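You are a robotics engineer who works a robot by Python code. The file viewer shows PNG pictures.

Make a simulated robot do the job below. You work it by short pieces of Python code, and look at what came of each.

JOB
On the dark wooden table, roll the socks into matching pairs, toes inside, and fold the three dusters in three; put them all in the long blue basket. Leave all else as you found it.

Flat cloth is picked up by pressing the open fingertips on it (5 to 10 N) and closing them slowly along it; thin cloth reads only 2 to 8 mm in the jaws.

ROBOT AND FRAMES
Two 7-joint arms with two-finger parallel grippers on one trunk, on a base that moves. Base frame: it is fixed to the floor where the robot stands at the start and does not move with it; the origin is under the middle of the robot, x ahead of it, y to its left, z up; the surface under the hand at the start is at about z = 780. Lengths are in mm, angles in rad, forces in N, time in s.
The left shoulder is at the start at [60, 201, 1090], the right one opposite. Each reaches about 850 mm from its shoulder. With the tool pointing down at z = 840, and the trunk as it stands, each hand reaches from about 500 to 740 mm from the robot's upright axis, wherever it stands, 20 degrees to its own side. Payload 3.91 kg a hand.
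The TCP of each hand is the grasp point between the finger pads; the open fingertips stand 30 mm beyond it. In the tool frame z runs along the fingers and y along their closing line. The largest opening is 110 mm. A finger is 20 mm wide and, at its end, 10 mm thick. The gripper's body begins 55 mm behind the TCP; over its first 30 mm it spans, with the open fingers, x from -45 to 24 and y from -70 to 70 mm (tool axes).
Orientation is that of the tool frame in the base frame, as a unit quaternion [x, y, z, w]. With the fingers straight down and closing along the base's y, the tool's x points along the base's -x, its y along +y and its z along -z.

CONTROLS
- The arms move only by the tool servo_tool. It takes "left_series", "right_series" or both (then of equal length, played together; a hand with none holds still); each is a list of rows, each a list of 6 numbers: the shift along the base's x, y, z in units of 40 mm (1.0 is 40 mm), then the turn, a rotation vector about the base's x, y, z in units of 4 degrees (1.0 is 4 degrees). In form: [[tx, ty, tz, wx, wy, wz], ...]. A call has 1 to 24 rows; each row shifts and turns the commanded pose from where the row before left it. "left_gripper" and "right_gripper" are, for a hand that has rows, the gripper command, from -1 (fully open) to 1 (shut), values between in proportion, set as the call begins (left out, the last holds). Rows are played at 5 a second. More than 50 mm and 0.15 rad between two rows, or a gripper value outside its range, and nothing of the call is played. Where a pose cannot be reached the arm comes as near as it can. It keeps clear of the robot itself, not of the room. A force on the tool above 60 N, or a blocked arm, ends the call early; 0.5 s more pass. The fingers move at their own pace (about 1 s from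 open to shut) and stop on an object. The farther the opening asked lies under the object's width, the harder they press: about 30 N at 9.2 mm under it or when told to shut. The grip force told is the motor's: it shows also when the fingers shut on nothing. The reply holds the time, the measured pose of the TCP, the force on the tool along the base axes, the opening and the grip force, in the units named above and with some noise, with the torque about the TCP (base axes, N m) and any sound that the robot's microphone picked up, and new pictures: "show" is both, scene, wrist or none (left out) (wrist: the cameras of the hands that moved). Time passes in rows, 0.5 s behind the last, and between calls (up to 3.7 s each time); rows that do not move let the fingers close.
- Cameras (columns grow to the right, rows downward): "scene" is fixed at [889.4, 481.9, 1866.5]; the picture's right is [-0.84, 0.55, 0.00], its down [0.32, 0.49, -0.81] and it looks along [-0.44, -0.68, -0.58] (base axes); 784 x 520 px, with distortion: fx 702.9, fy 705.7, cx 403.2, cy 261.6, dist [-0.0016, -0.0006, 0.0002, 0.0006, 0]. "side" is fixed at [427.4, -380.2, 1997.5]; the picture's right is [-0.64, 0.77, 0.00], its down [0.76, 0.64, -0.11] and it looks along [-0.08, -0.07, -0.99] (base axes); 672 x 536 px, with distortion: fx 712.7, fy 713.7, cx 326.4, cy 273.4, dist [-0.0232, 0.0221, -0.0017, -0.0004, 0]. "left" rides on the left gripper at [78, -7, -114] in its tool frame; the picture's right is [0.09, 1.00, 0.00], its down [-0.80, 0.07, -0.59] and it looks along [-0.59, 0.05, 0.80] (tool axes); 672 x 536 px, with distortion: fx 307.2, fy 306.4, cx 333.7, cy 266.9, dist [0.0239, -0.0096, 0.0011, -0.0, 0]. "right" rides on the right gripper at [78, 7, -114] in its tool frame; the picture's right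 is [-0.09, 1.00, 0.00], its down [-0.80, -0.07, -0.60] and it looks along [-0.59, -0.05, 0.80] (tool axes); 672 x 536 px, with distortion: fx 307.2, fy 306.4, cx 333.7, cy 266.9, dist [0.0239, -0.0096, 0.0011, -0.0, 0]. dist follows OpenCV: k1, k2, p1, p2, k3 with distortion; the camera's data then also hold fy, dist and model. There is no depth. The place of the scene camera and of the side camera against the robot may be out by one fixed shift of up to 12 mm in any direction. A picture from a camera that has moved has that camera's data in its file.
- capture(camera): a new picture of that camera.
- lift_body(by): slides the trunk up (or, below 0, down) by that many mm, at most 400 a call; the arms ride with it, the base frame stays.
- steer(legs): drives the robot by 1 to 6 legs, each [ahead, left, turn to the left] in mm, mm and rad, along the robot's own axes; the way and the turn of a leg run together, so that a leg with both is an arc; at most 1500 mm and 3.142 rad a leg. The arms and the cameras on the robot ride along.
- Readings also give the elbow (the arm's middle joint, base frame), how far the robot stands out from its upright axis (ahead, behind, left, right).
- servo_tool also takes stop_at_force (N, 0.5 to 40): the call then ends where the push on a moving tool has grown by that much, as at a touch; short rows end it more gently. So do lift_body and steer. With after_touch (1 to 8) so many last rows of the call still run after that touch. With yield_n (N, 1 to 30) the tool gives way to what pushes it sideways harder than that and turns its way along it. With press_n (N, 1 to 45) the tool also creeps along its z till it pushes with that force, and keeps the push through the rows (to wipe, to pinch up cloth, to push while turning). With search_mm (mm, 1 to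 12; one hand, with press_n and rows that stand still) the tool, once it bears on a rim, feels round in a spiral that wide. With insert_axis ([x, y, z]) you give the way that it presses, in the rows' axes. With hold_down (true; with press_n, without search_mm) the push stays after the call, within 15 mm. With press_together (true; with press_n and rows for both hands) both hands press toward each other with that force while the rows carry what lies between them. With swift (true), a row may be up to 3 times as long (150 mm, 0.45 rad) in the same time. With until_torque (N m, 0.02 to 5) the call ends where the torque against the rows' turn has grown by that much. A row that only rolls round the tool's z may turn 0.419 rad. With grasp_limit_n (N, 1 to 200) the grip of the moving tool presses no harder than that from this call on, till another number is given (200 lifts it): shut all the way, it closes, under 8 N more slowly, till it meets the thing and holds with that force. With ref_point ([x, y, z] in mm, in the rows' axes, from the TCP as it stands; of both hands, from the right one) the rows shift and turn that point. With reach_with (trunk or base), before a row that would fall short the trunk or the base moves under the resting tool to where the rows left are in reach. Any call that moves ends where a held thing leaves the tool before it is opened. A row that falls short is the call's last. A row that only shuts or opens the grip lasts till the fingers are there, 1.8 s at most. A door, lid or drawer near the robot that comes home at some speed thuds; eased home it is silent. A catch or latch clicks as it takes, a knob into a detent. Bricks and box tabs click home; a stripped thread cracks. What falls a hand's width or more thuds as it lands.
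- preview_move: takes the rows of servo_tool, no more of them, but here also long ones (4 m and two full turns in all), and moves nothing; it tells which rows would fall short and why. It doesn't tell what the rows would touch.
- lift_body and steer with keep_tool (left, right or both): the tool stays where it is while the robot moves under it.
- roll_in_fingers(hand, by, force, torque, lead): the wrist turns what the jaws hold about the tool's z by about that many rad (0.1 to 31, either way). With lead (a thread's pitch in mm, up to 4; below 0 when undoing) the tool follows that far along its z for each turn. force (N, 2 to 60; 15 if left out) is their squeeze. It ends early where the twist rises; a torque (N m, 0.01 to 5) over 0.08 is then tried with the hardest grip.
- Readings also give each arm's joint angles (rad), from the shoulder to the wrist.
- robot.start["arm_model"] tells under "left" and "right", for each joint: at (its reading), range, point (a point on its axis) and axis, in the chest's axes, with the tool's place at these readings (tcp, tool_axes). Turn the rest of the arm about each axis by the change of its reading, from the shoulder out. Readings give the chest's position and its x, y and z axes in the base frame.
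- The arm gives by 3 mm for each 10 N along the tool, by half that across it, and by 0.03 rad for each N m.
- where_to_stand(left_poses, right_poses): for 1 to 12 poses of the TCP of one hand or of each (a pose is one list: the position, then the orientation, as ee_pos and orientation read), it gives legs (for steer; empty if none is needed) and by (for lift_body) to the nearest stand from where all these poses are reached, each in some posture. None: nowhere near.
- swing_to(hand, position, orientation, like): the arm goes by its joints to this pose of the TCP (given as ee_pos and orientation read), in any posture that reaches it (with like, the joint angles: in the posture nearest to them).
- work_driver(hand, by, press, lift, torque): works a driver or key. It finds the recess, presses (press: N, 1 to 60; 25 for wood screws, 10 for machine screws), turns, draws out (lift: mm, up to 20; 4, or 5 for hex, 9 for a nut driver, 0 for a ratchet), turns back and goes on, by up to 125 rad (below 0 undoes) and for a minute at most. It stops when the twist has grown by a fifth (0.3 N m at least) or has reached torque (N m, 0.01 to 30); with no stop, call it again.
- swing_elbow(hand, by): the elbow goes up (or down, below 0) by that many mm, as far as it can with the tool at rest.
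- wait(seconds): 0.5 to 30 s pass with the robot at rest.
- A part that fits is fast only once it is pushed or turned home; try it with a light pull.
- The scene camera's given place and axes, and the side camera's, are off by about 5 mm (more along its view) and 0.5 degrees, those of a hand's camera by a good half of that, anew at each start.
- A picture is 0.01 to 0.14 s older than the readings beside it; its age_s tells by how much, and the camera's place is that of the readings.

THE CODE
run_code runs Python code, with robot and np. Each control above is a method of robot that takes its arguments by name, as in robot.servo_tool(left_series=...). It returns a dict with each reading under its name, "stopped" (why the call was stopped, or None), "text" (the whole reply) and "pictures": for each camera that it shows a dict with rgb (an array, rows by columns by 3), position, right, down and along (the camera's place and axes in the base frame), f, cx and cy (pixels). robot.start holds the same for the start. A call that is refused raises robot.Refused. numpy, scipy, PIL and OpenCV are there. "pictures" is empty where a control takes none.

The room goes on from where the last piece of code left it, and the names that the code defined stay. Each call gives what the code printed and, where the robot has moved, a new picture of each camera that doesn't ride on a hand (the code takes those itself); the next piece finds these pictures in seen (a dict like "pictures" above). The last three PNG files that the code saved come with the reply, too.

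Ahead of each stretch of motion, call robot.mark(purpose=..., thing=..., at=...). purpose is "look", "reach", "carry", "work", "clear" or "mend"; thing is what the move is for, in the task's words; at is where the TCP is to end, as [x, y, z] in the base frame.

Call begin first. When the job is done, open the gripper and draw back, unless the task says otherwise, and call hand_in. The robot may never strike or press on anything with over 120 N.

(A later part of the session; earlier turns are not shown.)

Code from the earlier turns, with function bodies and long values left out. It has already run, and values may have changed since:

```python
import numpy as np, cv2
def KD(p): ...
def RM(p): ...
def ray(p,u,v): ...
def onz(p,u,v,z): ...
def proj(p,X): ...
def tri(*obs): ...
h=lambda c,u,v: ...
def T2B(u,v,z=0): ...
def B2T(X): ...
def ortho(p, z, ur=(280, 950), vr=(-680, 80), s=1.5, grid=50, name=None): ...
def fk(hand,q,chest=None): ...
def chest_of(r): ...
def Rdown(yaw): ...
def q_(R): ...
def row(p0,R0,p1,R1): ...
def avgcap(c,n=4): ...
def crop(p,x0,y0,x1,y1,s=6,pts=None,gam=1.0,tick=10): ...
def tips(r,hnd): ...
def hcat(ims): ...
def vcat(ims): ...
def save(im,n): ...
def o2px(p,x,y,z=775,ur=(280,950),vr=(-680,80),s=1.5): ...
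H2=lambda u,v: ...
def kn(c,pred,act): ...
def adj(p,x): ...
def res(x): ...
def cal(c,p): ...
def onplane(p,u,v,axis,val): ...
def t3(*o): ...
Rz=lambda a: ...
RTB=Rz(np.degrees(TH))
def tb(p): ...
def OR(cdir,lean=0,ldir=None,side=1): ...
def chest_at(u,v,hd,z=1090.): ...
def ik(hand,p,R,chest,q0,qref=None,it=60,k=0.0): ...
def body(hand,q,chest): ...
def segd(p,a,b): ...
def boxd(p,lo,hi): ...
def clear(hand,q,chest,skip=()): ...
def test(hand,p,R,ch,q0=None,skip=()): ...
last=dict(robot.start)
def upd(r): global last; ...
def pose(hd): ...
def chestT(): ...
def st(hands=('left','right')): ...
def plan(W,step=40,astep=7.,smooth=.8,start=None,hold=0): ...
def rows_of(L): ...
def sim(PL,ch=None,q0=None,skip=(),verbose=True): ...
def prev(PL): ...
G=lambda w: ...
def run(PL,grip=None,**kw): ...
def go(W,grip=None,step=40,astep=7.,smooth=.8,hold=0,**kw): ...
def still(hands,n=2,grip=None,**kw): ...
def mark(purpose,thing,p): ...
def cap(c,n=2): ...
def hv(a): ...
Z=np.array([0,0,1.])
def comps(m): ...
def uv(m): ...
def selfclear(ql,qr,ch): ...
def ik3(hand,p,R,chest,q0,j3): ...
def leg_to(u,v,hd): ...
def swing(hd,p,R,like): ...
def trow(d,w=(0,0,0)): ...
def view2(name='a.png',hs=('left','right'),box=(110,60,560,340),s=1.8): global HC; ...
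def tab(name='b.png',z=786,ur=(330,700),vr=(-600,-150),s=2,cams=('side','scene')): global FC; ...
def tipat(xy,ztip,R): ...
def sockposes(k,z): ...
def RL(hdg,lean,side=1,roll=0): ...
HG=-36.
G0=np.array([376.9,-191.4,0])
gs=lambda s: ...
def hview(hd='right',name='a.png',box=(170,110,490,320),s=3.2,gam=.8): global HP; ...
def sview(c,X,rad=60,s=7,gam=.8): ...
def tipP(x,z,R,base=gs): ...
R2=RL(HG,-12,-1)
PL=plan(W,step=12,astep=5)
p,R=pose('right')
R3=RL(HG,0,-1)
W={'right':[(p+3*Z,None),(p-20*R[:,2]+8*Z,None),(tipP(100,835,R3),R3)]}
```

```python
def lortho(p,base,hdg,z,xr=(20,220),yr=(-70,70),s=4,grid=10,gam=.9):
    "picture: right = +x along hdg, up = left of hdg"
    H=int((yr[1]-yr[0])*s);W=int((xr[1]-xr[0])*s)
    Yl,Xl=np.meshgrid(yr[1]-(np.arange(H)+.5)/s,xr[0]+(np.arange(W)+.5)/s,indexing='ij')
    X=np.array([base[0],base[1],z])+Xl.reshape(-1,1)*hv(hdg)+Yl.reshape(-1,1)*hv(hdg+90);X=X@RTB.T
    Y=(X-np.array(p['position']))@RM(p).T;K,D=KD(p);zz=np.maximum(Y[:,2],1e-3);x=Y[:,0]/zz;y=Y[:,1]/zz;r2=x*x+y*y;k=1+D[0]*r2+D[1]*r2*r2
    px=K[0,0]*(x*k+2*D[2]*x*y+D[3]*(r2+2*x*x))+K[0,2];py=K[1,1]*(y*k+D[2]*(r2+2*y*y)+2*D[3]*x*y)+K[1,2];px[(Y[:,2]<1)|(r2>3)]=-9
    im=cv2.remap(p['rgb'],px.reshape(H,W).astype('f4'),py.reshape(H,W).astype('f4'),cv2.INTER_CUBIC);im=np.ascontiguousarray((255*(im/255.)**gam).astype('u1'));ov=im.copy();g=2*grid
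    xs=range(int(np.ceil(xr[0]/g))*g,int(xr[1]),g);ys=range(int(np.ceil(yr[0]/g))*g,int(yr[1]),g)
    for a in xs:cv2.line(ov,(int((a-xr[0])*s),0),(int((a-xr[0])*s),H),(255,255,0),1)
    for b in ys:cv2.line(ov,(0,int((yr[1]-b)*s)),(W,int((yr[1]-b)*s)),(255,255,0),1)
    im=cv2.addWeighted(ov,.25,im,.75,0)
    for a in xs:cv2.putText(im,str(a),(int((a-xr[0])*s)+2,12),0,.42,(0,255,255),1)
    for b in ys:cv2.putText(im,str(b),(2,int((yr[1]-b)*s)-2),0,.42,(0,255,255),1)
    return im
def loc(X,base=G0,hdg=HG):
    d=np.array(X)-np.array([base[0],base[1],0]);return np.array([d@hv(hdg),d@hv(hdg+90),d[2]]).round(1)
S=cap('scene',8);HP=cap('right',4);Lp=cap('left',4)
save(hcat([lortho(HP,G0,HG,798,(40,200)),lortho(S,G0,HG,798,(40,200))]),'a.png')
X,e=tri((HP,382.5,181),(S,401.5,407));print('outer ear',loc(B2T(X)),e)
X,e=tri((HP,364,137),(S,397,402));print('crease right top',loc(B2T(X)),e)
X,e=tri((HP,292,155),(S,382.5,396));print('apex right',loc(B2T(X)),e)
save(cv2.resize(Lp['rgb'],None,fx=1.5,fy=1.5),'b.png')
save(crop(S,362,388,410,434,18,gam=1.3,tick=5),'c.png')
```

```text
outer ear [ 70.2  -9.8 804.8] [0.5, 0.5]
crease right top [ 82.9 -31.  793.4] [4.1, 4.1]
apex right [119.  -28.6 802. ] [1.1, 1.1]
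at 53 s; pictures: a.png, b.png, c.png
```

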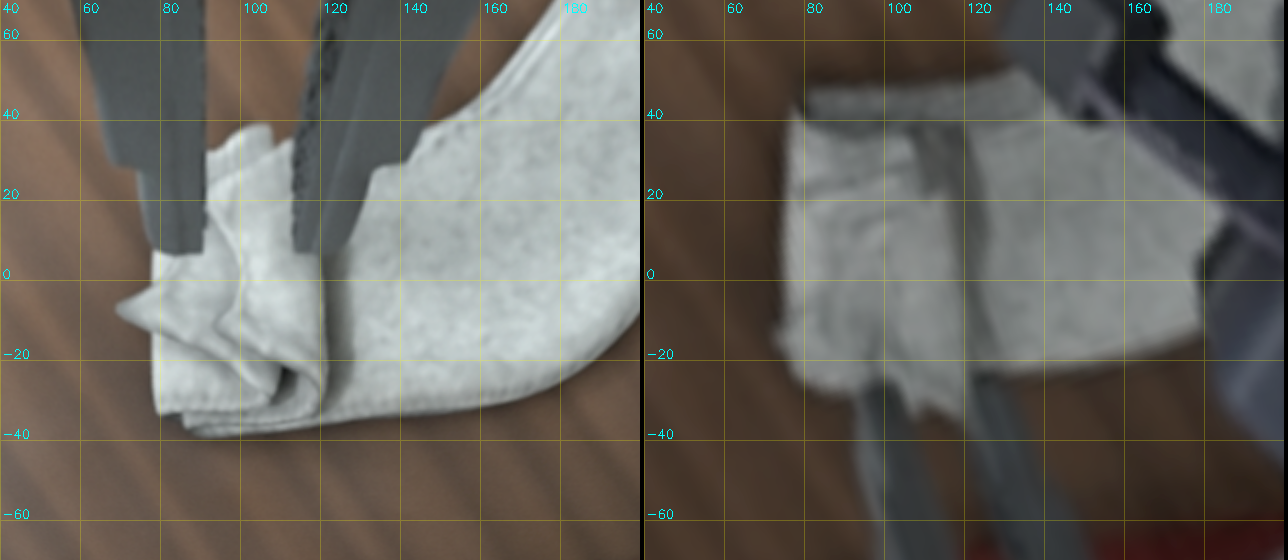

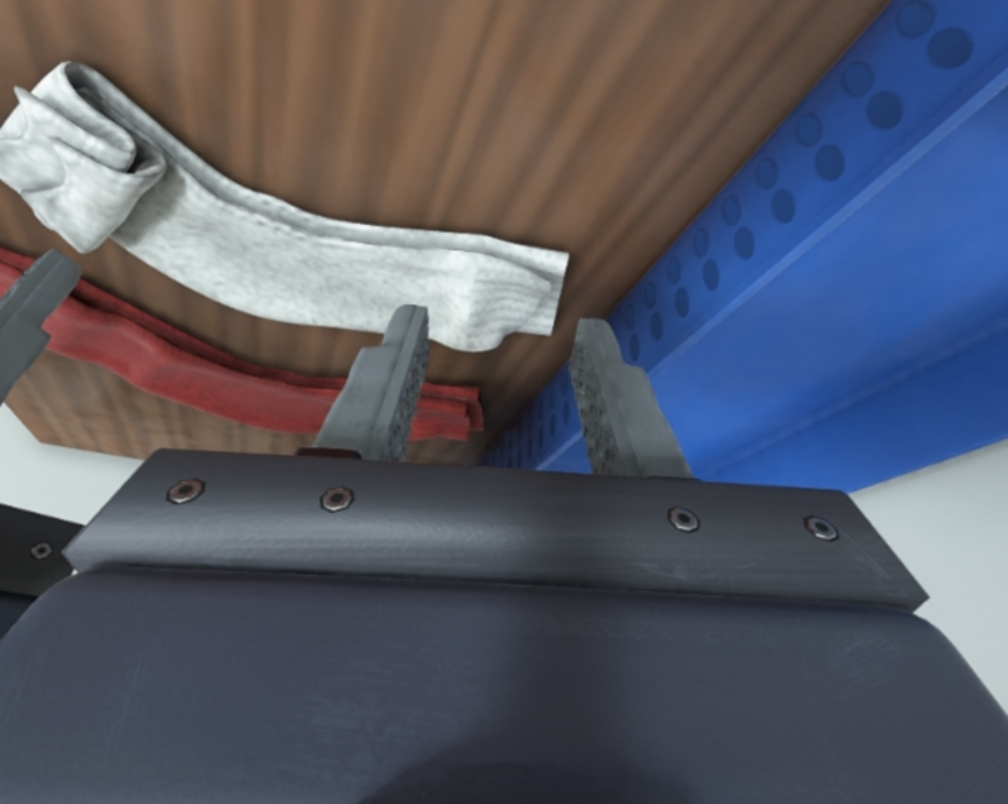

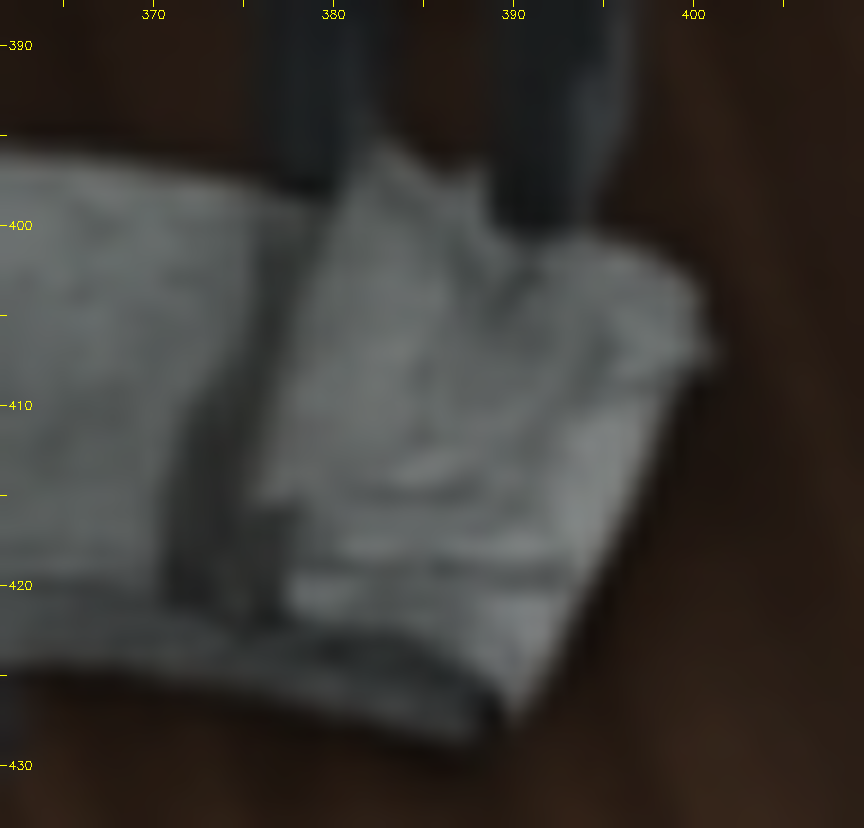

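```python
gy=lambda y:(lambda s:G0+s*hv(HG)+y*hv(HG+90))
R0=RL(HG,0,-1);b=gy(5)
W={'right':[(tipP(x,z,R0,b),R0) for x,z in((62,822),(55,798),(70,797),(90,797))]}
mark('mend','grey socks',W['right'][-1][0]);go(W,{'right':2},step=[22,14,10,10],smooth=.6);st(['right'])
def both(name='a.png',X=None,rad=85,s=4.5):
    global HP,Lp
    HP=cap('right',3);Lp=cap('left',3);ims=[]
    for p in(HP,Lp):
        u,v=proj(p,tb(X))[0];u=np.clip(u,rad,672-rad);v=np.clip(v,rad*.8,536-rad*.8);ims.append(crop(p,int(u-rad),int(v-rad*.8),int(u+rad),int(v+rad*.8),s,gam=1.1,tick=20))
    save(hcat(ims),name)
both(X=b(105)+795*Z)
```

```text
r p [ 452.3 -240.2  827.4] z [ 0. -0. -1.] y [-0.81  0.59 -0.  ] w 0.0 gf 23.9 F [ 0.1  0.1 -0.2] q [-0.771, 1.276, -0.098, 1.354, -0.243, 0.759, -0.682] elb [ 240. -294. 1259.] (101, 'grip', 'table')
t 54.6 stopped None chest [  28.  -96. 1089.] []
at 55 s; pictures: scene, side, a.png
```

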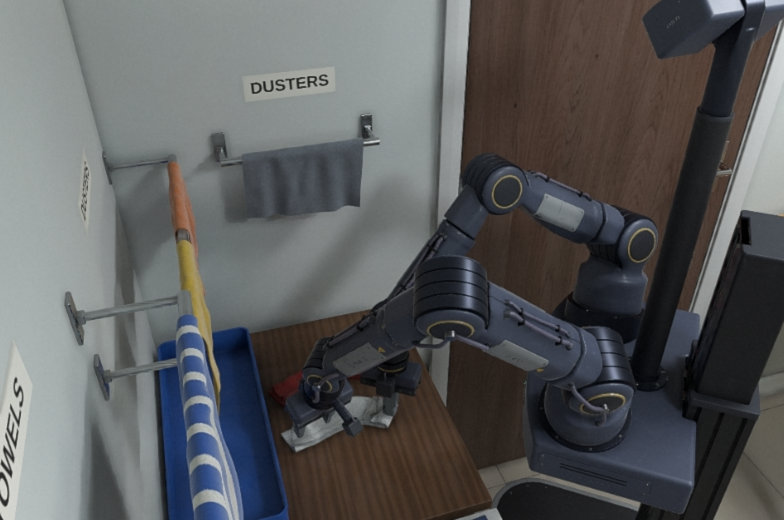

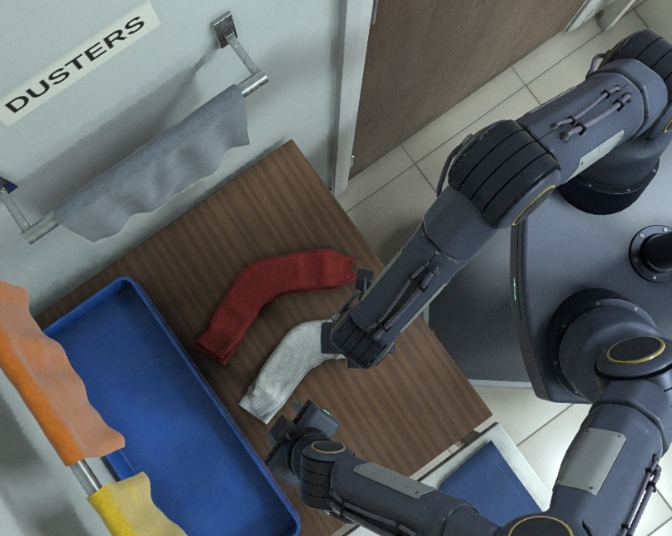

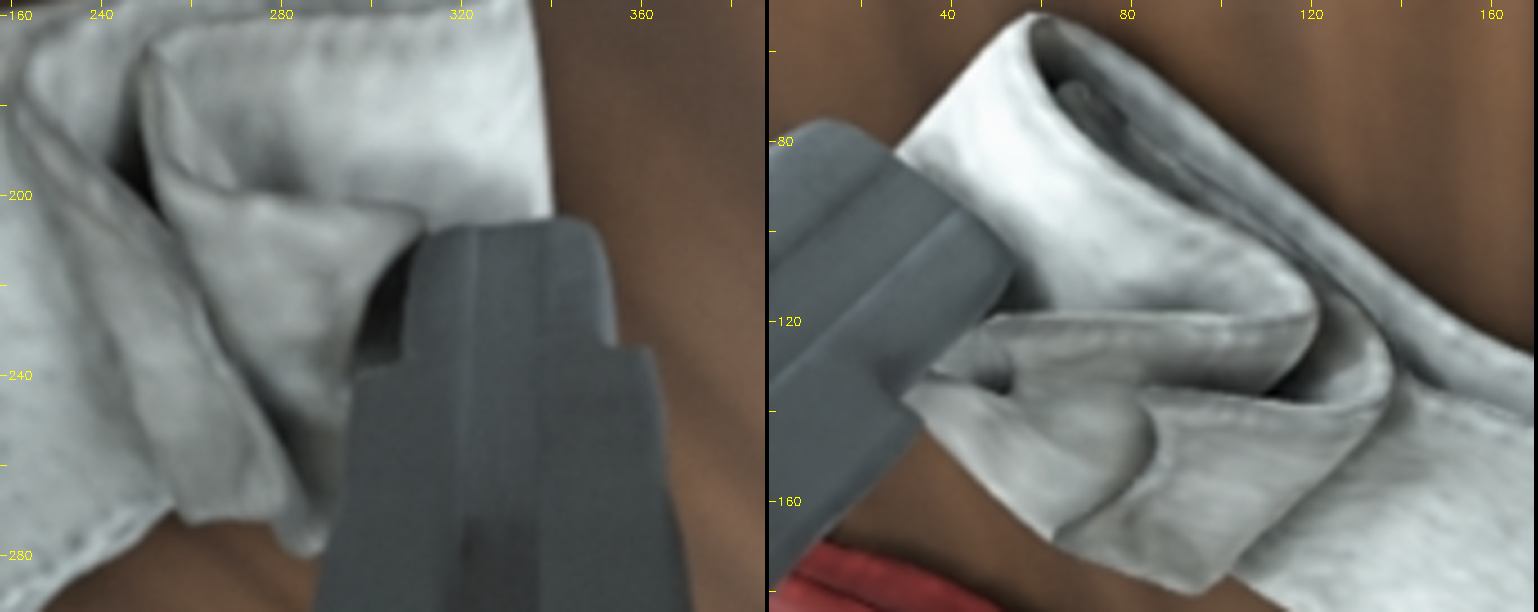

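```python
go({'right':[(tipP(94,791.5,R0,b),R0)]},step=8,smooth=.3)
R1=RL(HG,2,-1);mark('mend','grey socks',tipP(138,792.5,R1,b))
L=[pose('right')]+[(tipP(x,z,RL(HG,l,-1),b),RL(HG,l,-1)) for x,z,l in((101,791.5,1),(112,792,2),(123,792.2,2),(133,792.5,2),(138,792.5,2),(138,792.5,2))]
run({'right':L},{'right':90});st(['right']);both(X=b(135)+795*Z,rad=120,s=3.2)
```

```text
r p [ 490.3 -268.4  822.4] z [ 0.02 -0.02 -1.  ] y [-0.81  0.59 -0.03] w 89.9 gf 0.1 F [-0.1  0.2 -0.2] q [-0.712, 1.344, -0.101, 1.183, -0.26, 0.833, -0.742] elb [ 253. -306. 1234.] (95, 'grip', 'table')
t 56.7 stopped None chest [  28.  -96. 1089.] []
at 57 s; pictures: scene, side, a.png
```

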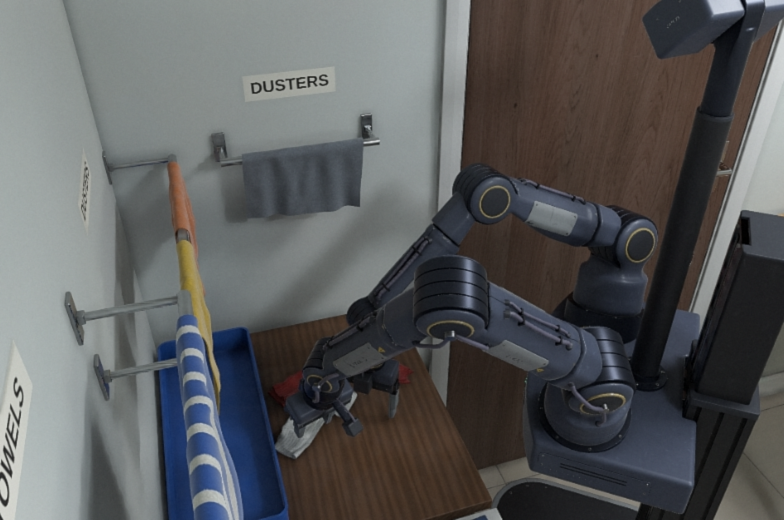

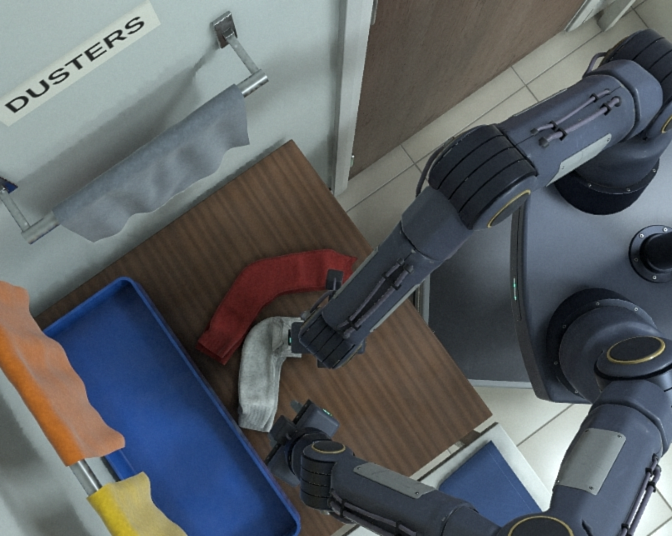

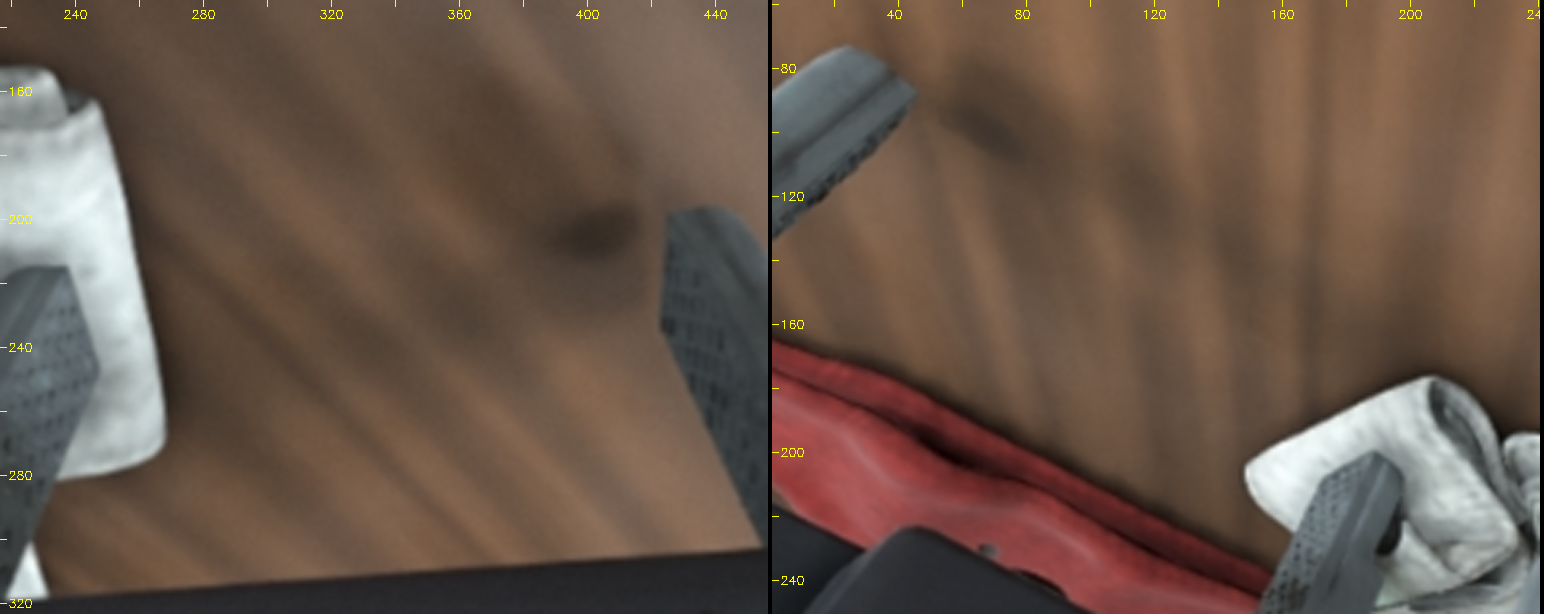

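```python
tab(ur=(400,720),vr=(-480,-150),s=2.2)
save(hcat([cv2.resize(HP['rgb'][60:400,0:340],None,fx=2.4,fy=2.4,interpolation=cv2.INTER_CUBIC),cv2.resize(Lp['rgb'][100:340,120:420],None,fx=2.8,fy=2.8,interpolation=cv2.INTER_CUBIC)]),'a.png')
```

```text
at 57 s; pictures: b.png, a.png
```

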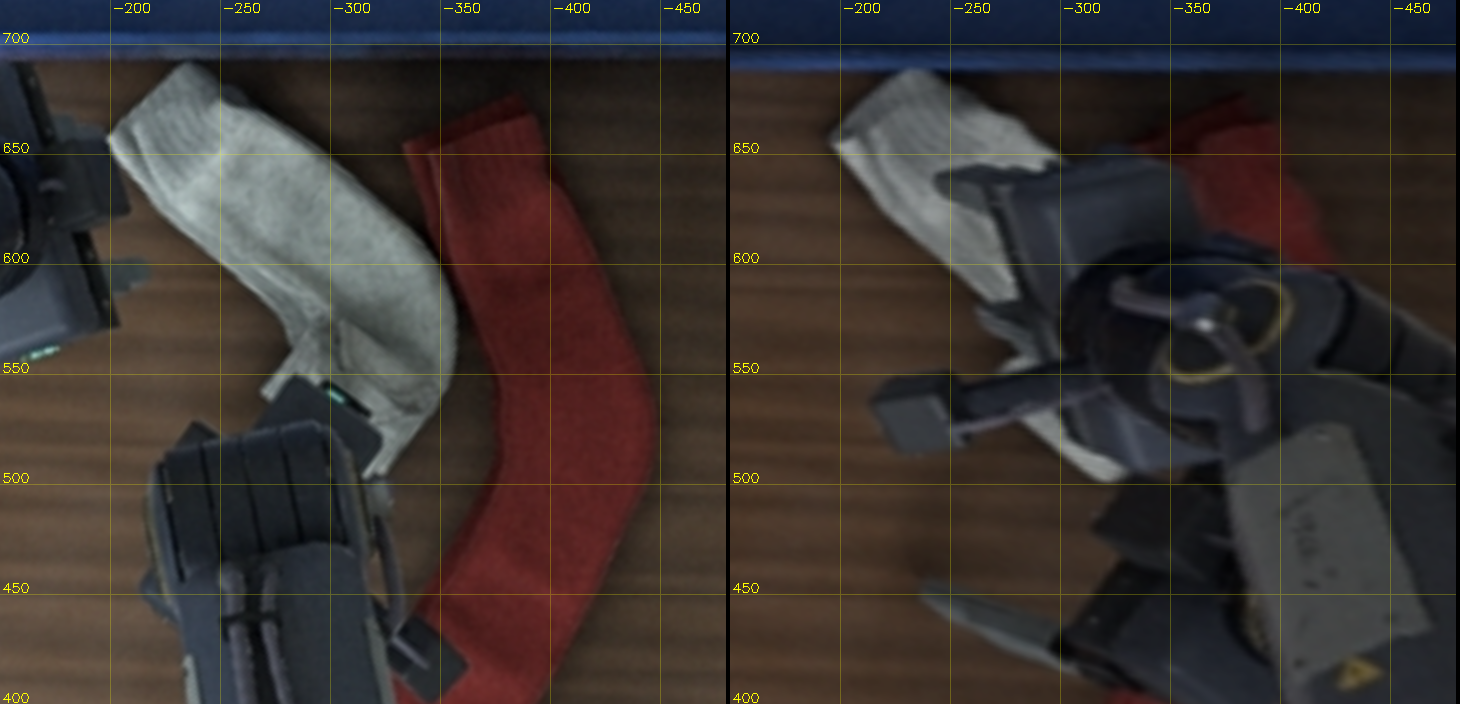

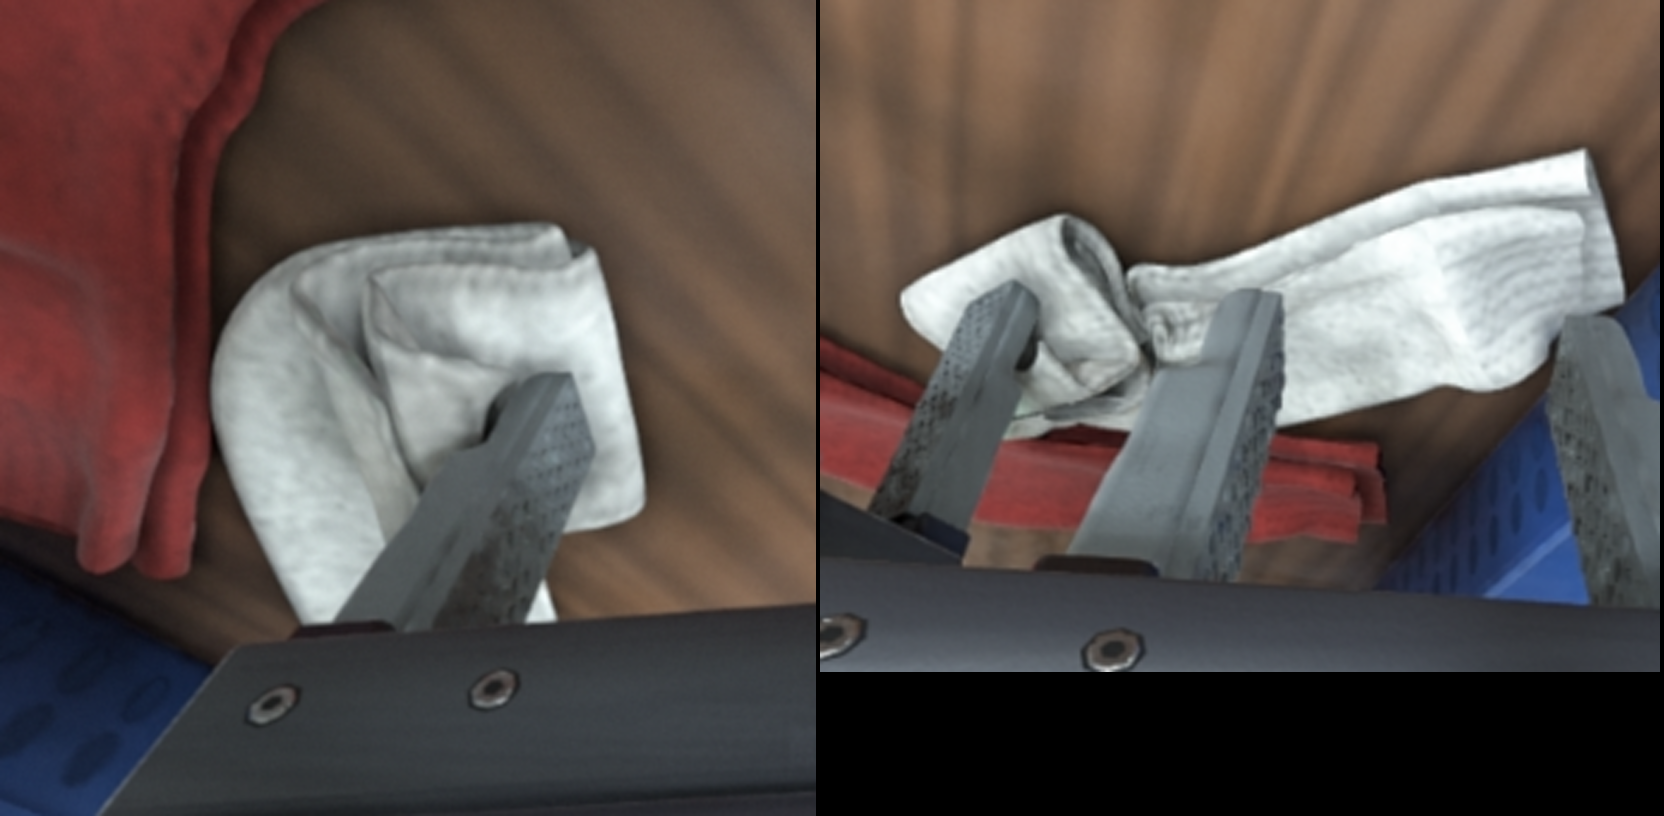

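```python
HP=cap('right',4);Lp=cap('left',4);SD=cap('side',4)
save(vcat([hcat([lortho(HP,G0,HG,796,(140,280),(-60,70),5),lortho(SD,G0,HG,796,(140,280),(-60,70),5)])]),'a.png')
save(hcat([crop(HP,80,140,280,320,4,gam=1.3,tick=10),crop(Lp,130,160,280,280,5,gam=1.5,tick=10)]),'b.png')
```

```text
at 57 s; pictures: a.png, b.png
```

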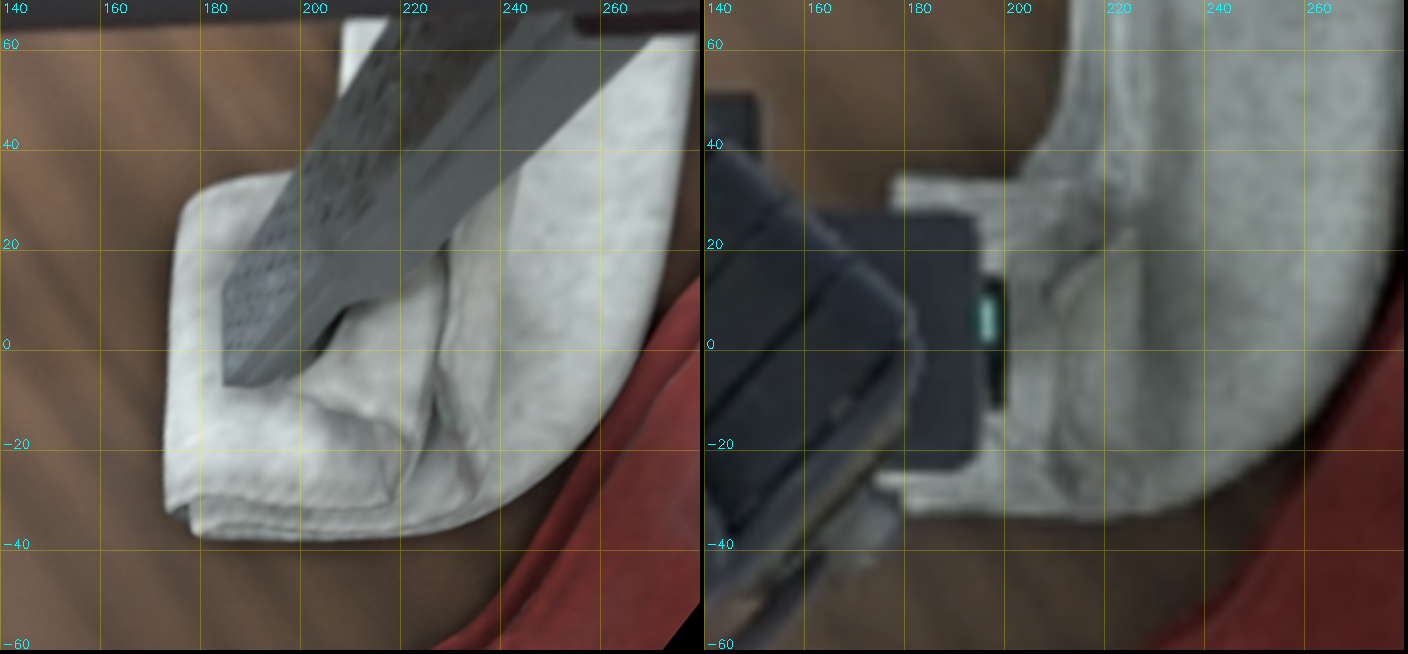

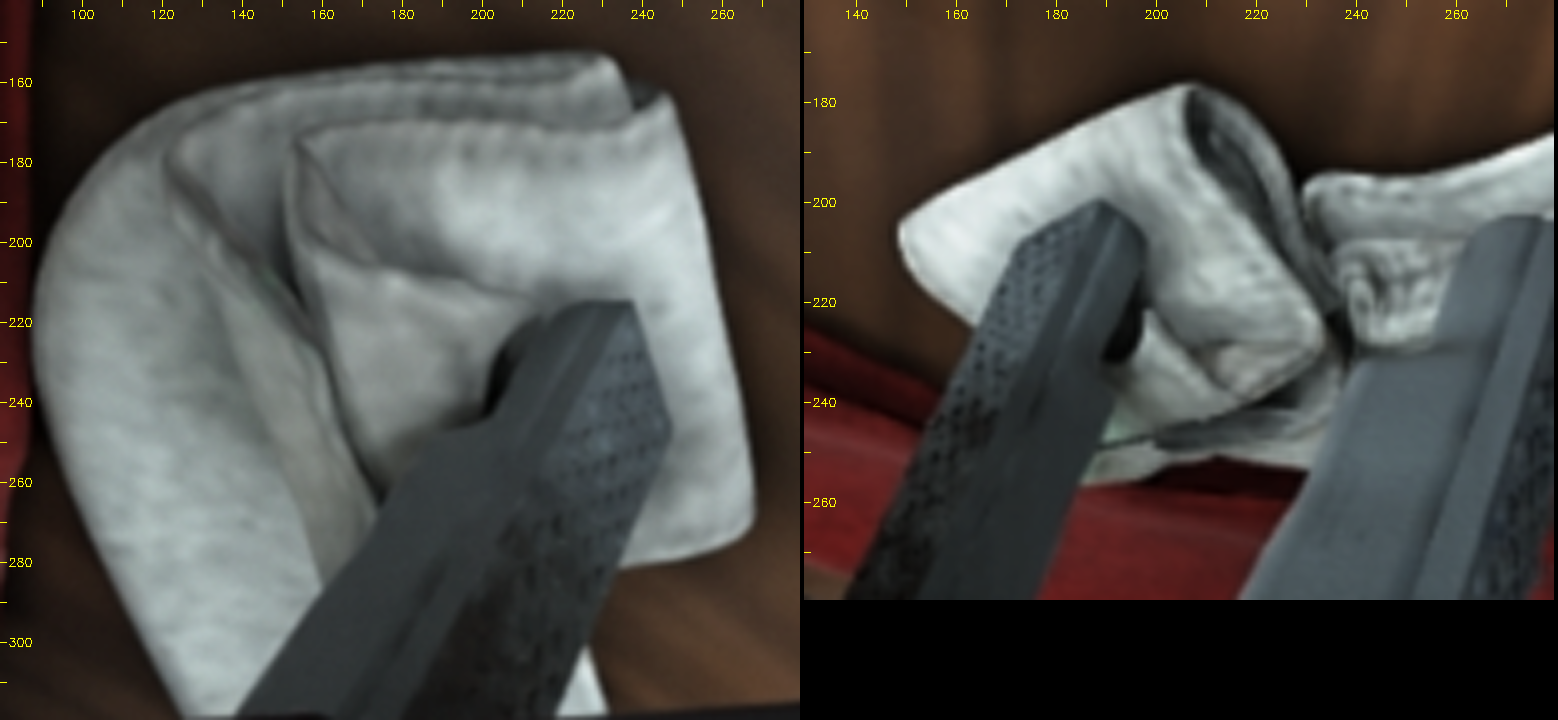

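```python
b=gy(3)
W={'right':[(tipP(135,825,R0,b),R0),(tipP(160,842,R0,b),R0),(tipP(208,838,R0,b),R0),(tipP(212,815,R0,b),R0),(tipP(213,798,R0,b),R0)]}
PL=plan(W,step=[22,25,30,18,12],smooth=.6);sim(PL)
if prev(PL):
    mark('mend','grey socks',W['right'][-1][0]);run(PL,{'right':58});st(['right']);both(X=b(212)+800*Z,rad=100,s=3.8)
```

```text
sim right 9 rows err 0 limit margin 0.56 clear (94, 'grip', 'table', 0) q [-0.6   1.5  -0.07  0.76 -0.24  1.09 -0.89] elb [ 274. -329. 1177.]
preview: every row is in reach
r p [ 552.1 -314.6  828.6] z [ 0.  0. -1.] y [-0.81  0.59 -0.  ] w 58.0 gf 0.0 F [ 0.1 -0.2 -0.2] q [-0.597, 1.496, -0.065, 0.761, -0.251, 1.089, -0.888] elb [ 271. -331. 1178.] (100, 'grip', 'basket')
t 59.0 stopped None chest [  28.  -96. 1089.] []
at 59 s; pictures: scene, side, a.png
```

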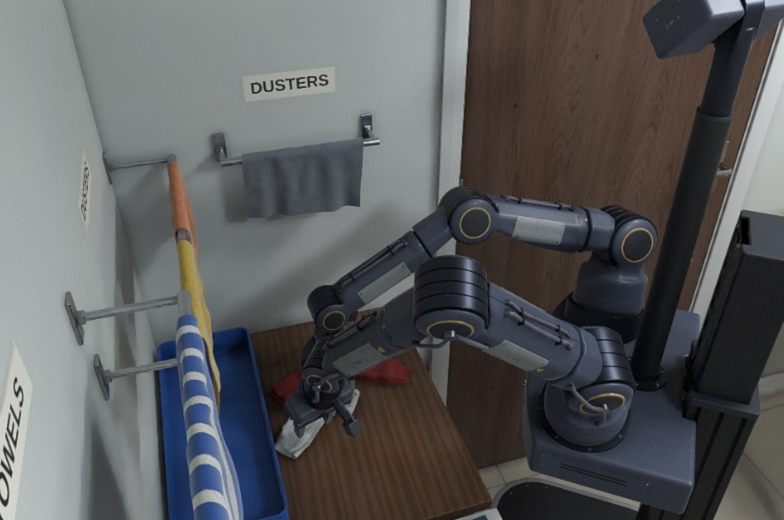

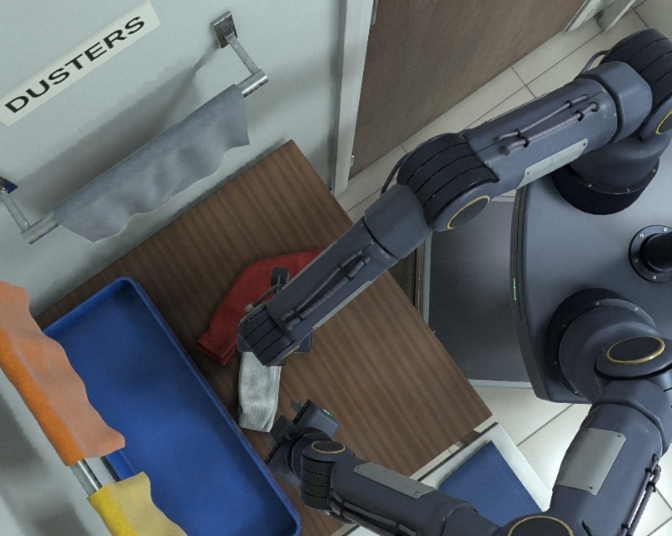

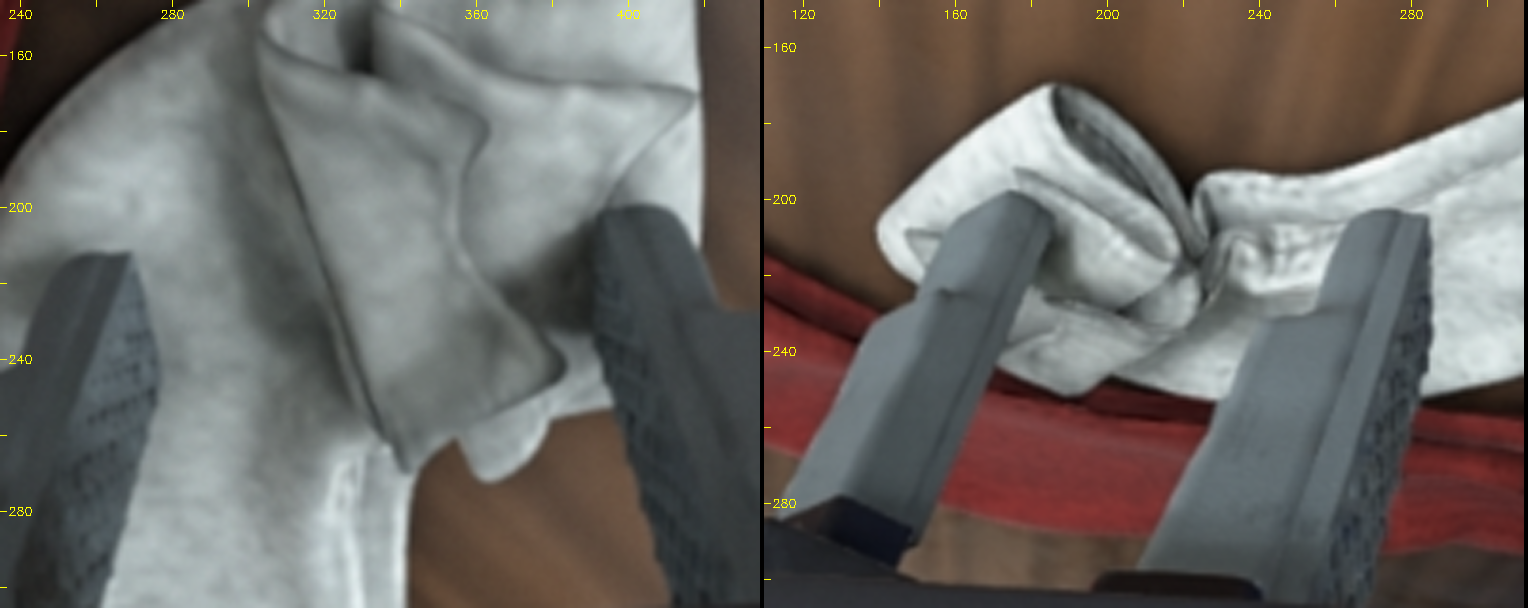

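```python
b=gy(1)
mark('mend','grey socks',tipP(219,798,R0,b))
L=[pose('right')]+[(tipP(x,z,R0,b),R0) for x,z in((213,807),(208,809),(204,807),(204,800),(204,797.5))]
run({'right':L},{'right':80})
L=[pose('right')]+[(tipP(x,797.5,R0,b),R0) for x in(206,209,212,215,215)]
run({'right':L},{'right':30});st(['right']);both(X=b(212)+800*Z,rad=100,s=3.8)
```

```text
r p [ 551.5 -317.   827.8] z [-0.  0. -1.] y [-0.81  0.59  0.  ] w 29.6 gf 0.2 F [ 0.  -0.1  0.1] q [-0.592, 1.497, -0.065, 0.756, -0.251, 1.096, -0.887] elb [ 272. -333. 1177.] (100, 'grip', 'basket')
t 61.8 stopped None chest [  28.  -96. 1089.] []
at 62 s; pictures: scene, side, a.png
```

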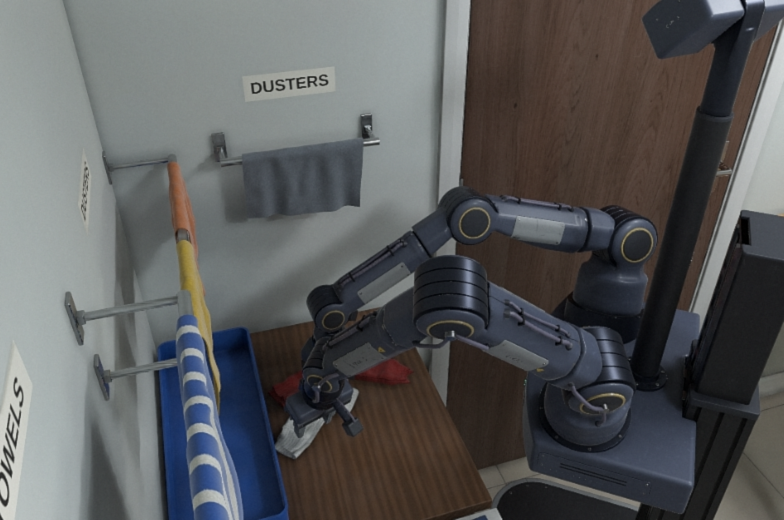

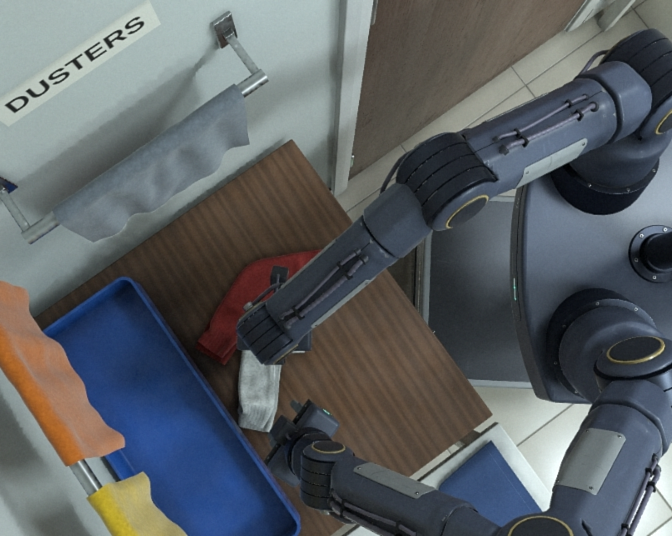

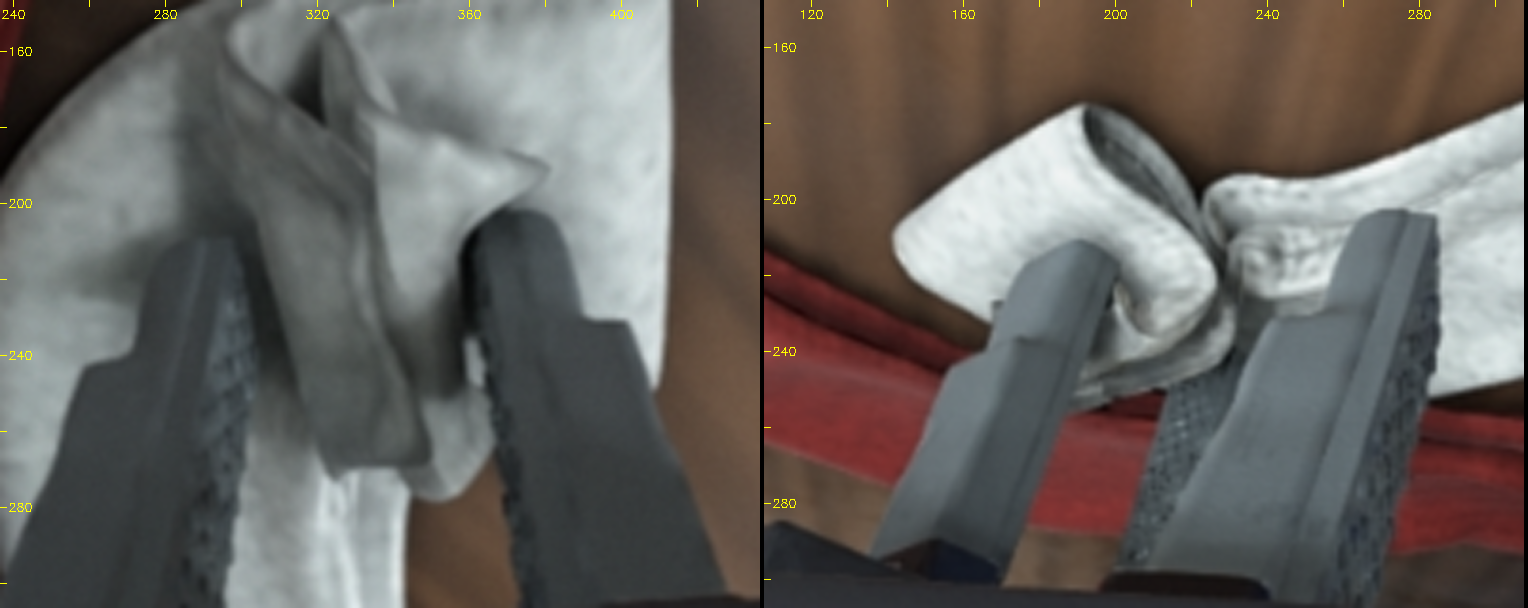

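```python
L=[pose('right')]+[(tipP(x,797.5,R0,b),R0) for x in(216.5,218,218,218)]
mark('mend','grey socks',tipP(22,803,R0,b))
run({'right':L},{'right':0});st(['right'])
if last['right_grip_width']>1.5:
    W={'right':[(tipP(x,z,R0,b),R0) for x,z in((203,828),(176,838),(140,826),(115,806),(22,803))]}
    go(W,step=[18,20,20,20,24]);st(['right'])
both(X=b(50)+790*Z,rad=130,s=3);tab(ur=(340,700),vr=(-470,-140),s=2)
```

```text
r p [ 554.  -318.3  827.1] z [-0.  0. -1.] y [-0.81  0.58  0.01] w 5.4 gf 29.5 F [ 0.4  0.1 -0.2] q [-0.588, 1.51, -0.061, 0.73, -0.253, 1.11, -0.899] elb [ 273. -332. 1173.] (97, 'grip', 'basket')
t 63.0 stopped None chest [  28.  -96. 1089.] []
r p [ 395.7 -203.6  833.9] z [ 0.   -0.01 -1.  ] y [-0.81  0.59 -0.01] w 5.4 gf 30.7 F [ 0.1 -0.2  0. ] q [-0.892, 1.19, -0.115, 1.587, -0.227, 0.641, -0.571] elb [ 218. -267. 1290.] (107, 'grip', 'table')
t 66.1 stopped None chest [  28.  -96. 1088.] []
at 67 s; pictures: scene, side, a.png, b.png
```

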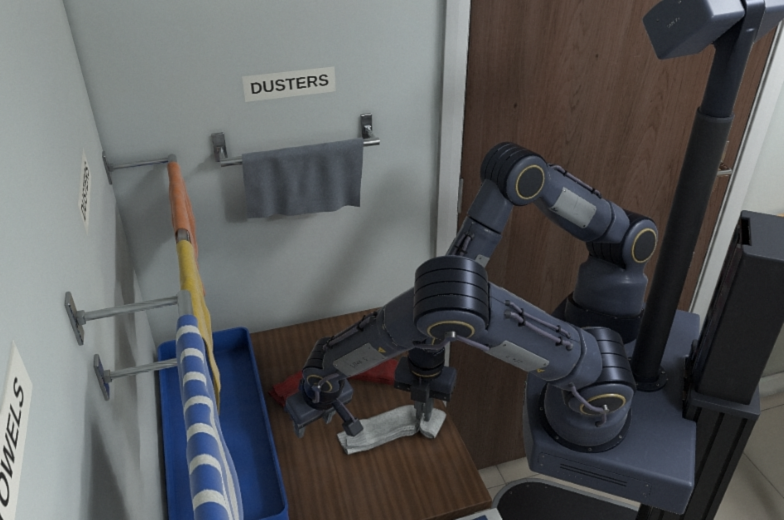

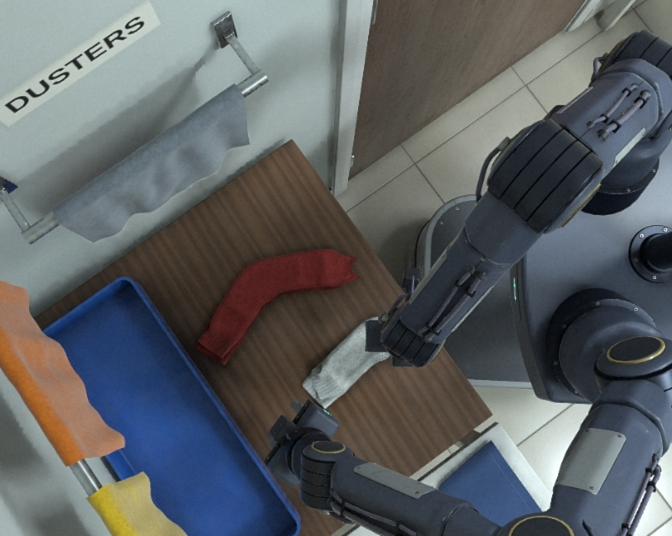

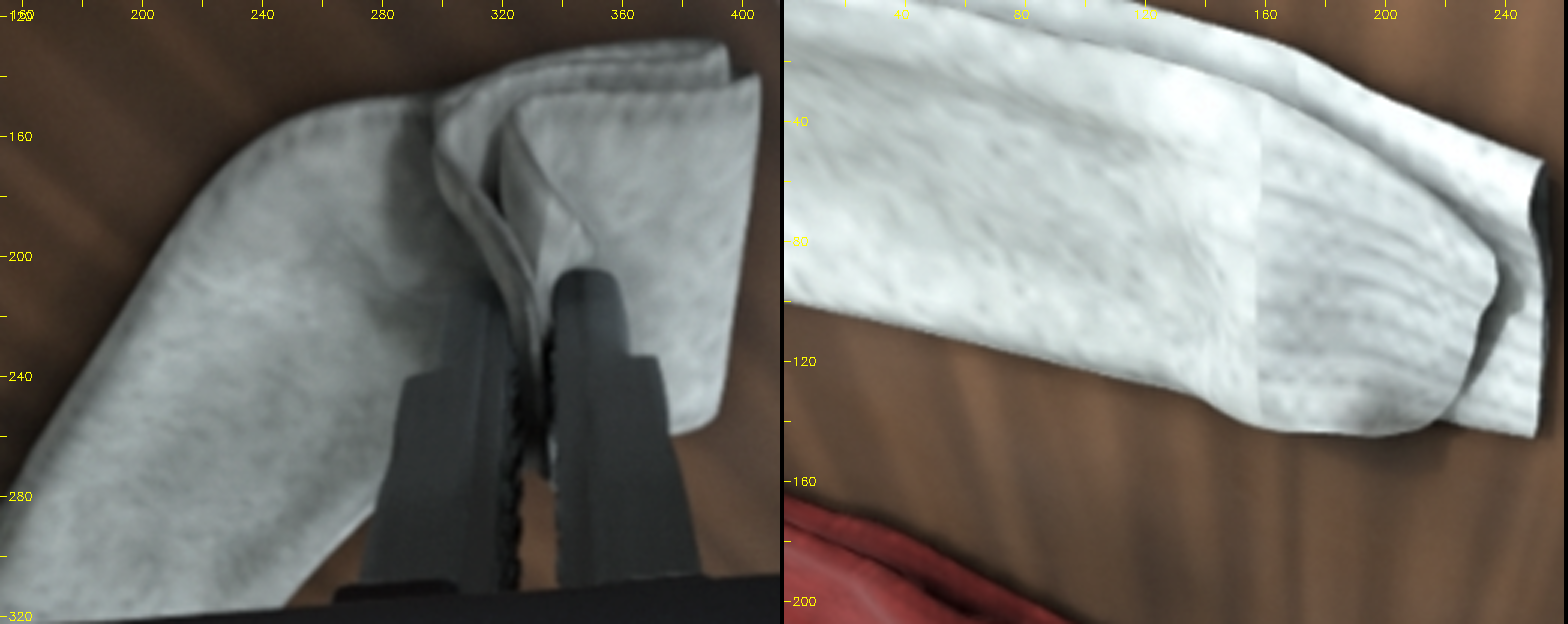

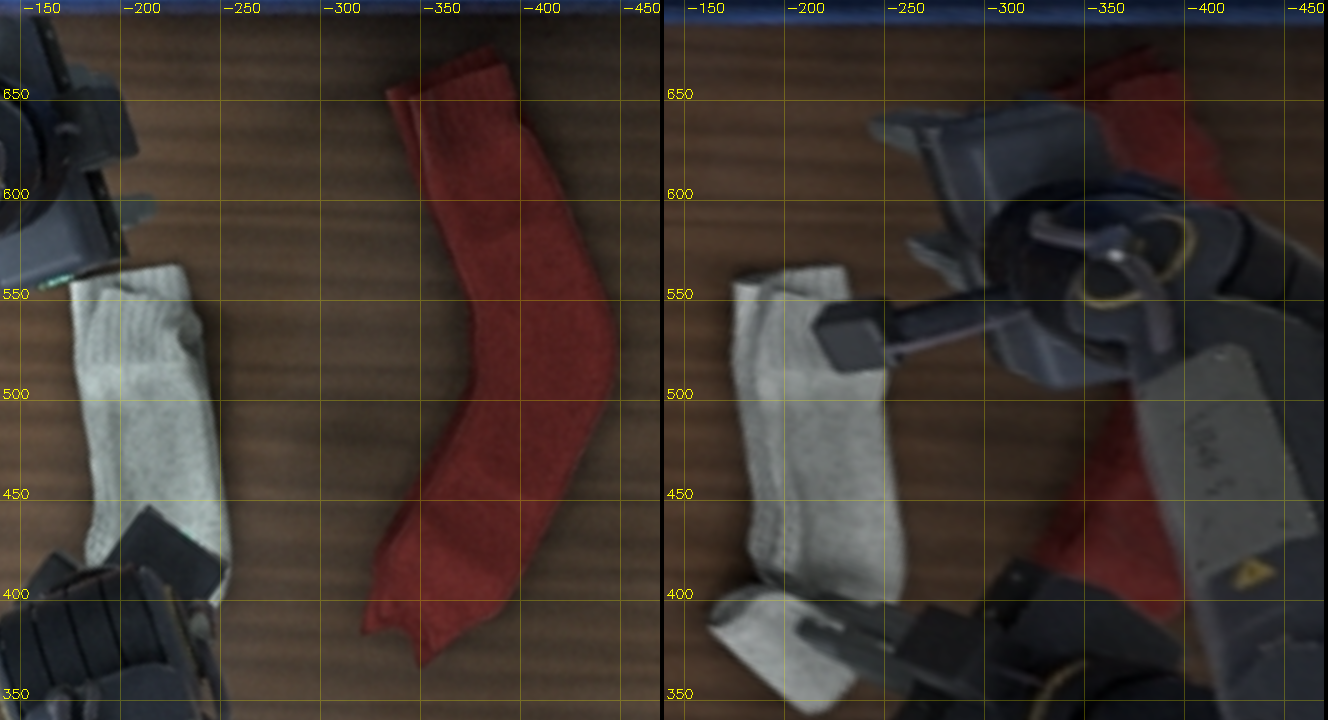

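```python
W={'right':[(tipP(x,z,R0,b),R0) for x,z in((22,840),(45,895))]}
mark('mend','grey socks',W['right'][-1][0]);go(W,step=20);st(['right'])
hview(box=(150,80,500,330),s=2.6);save(sview('scene',gs(50)+835*Z,rad=75,s=7),'b.png')
```

```text
r p [ 414.1 -216.7  924.5] z [-0.  0. -1.] y [-0.81  0.58  0.  ] w 5.4 gf 29.7 F [ 0.  -0.1 -0.2] q [-0.867, 1.019, -0.077, 1.518, -0.22, 0.876, -0.632] elb [ 184. -292. 1330.] (198, 'grip', 'table')
t 69.4 stopped None chest [  28.  -96. 1088.] []
at 69 s; pictures: scene, side, a.png, b.png
```

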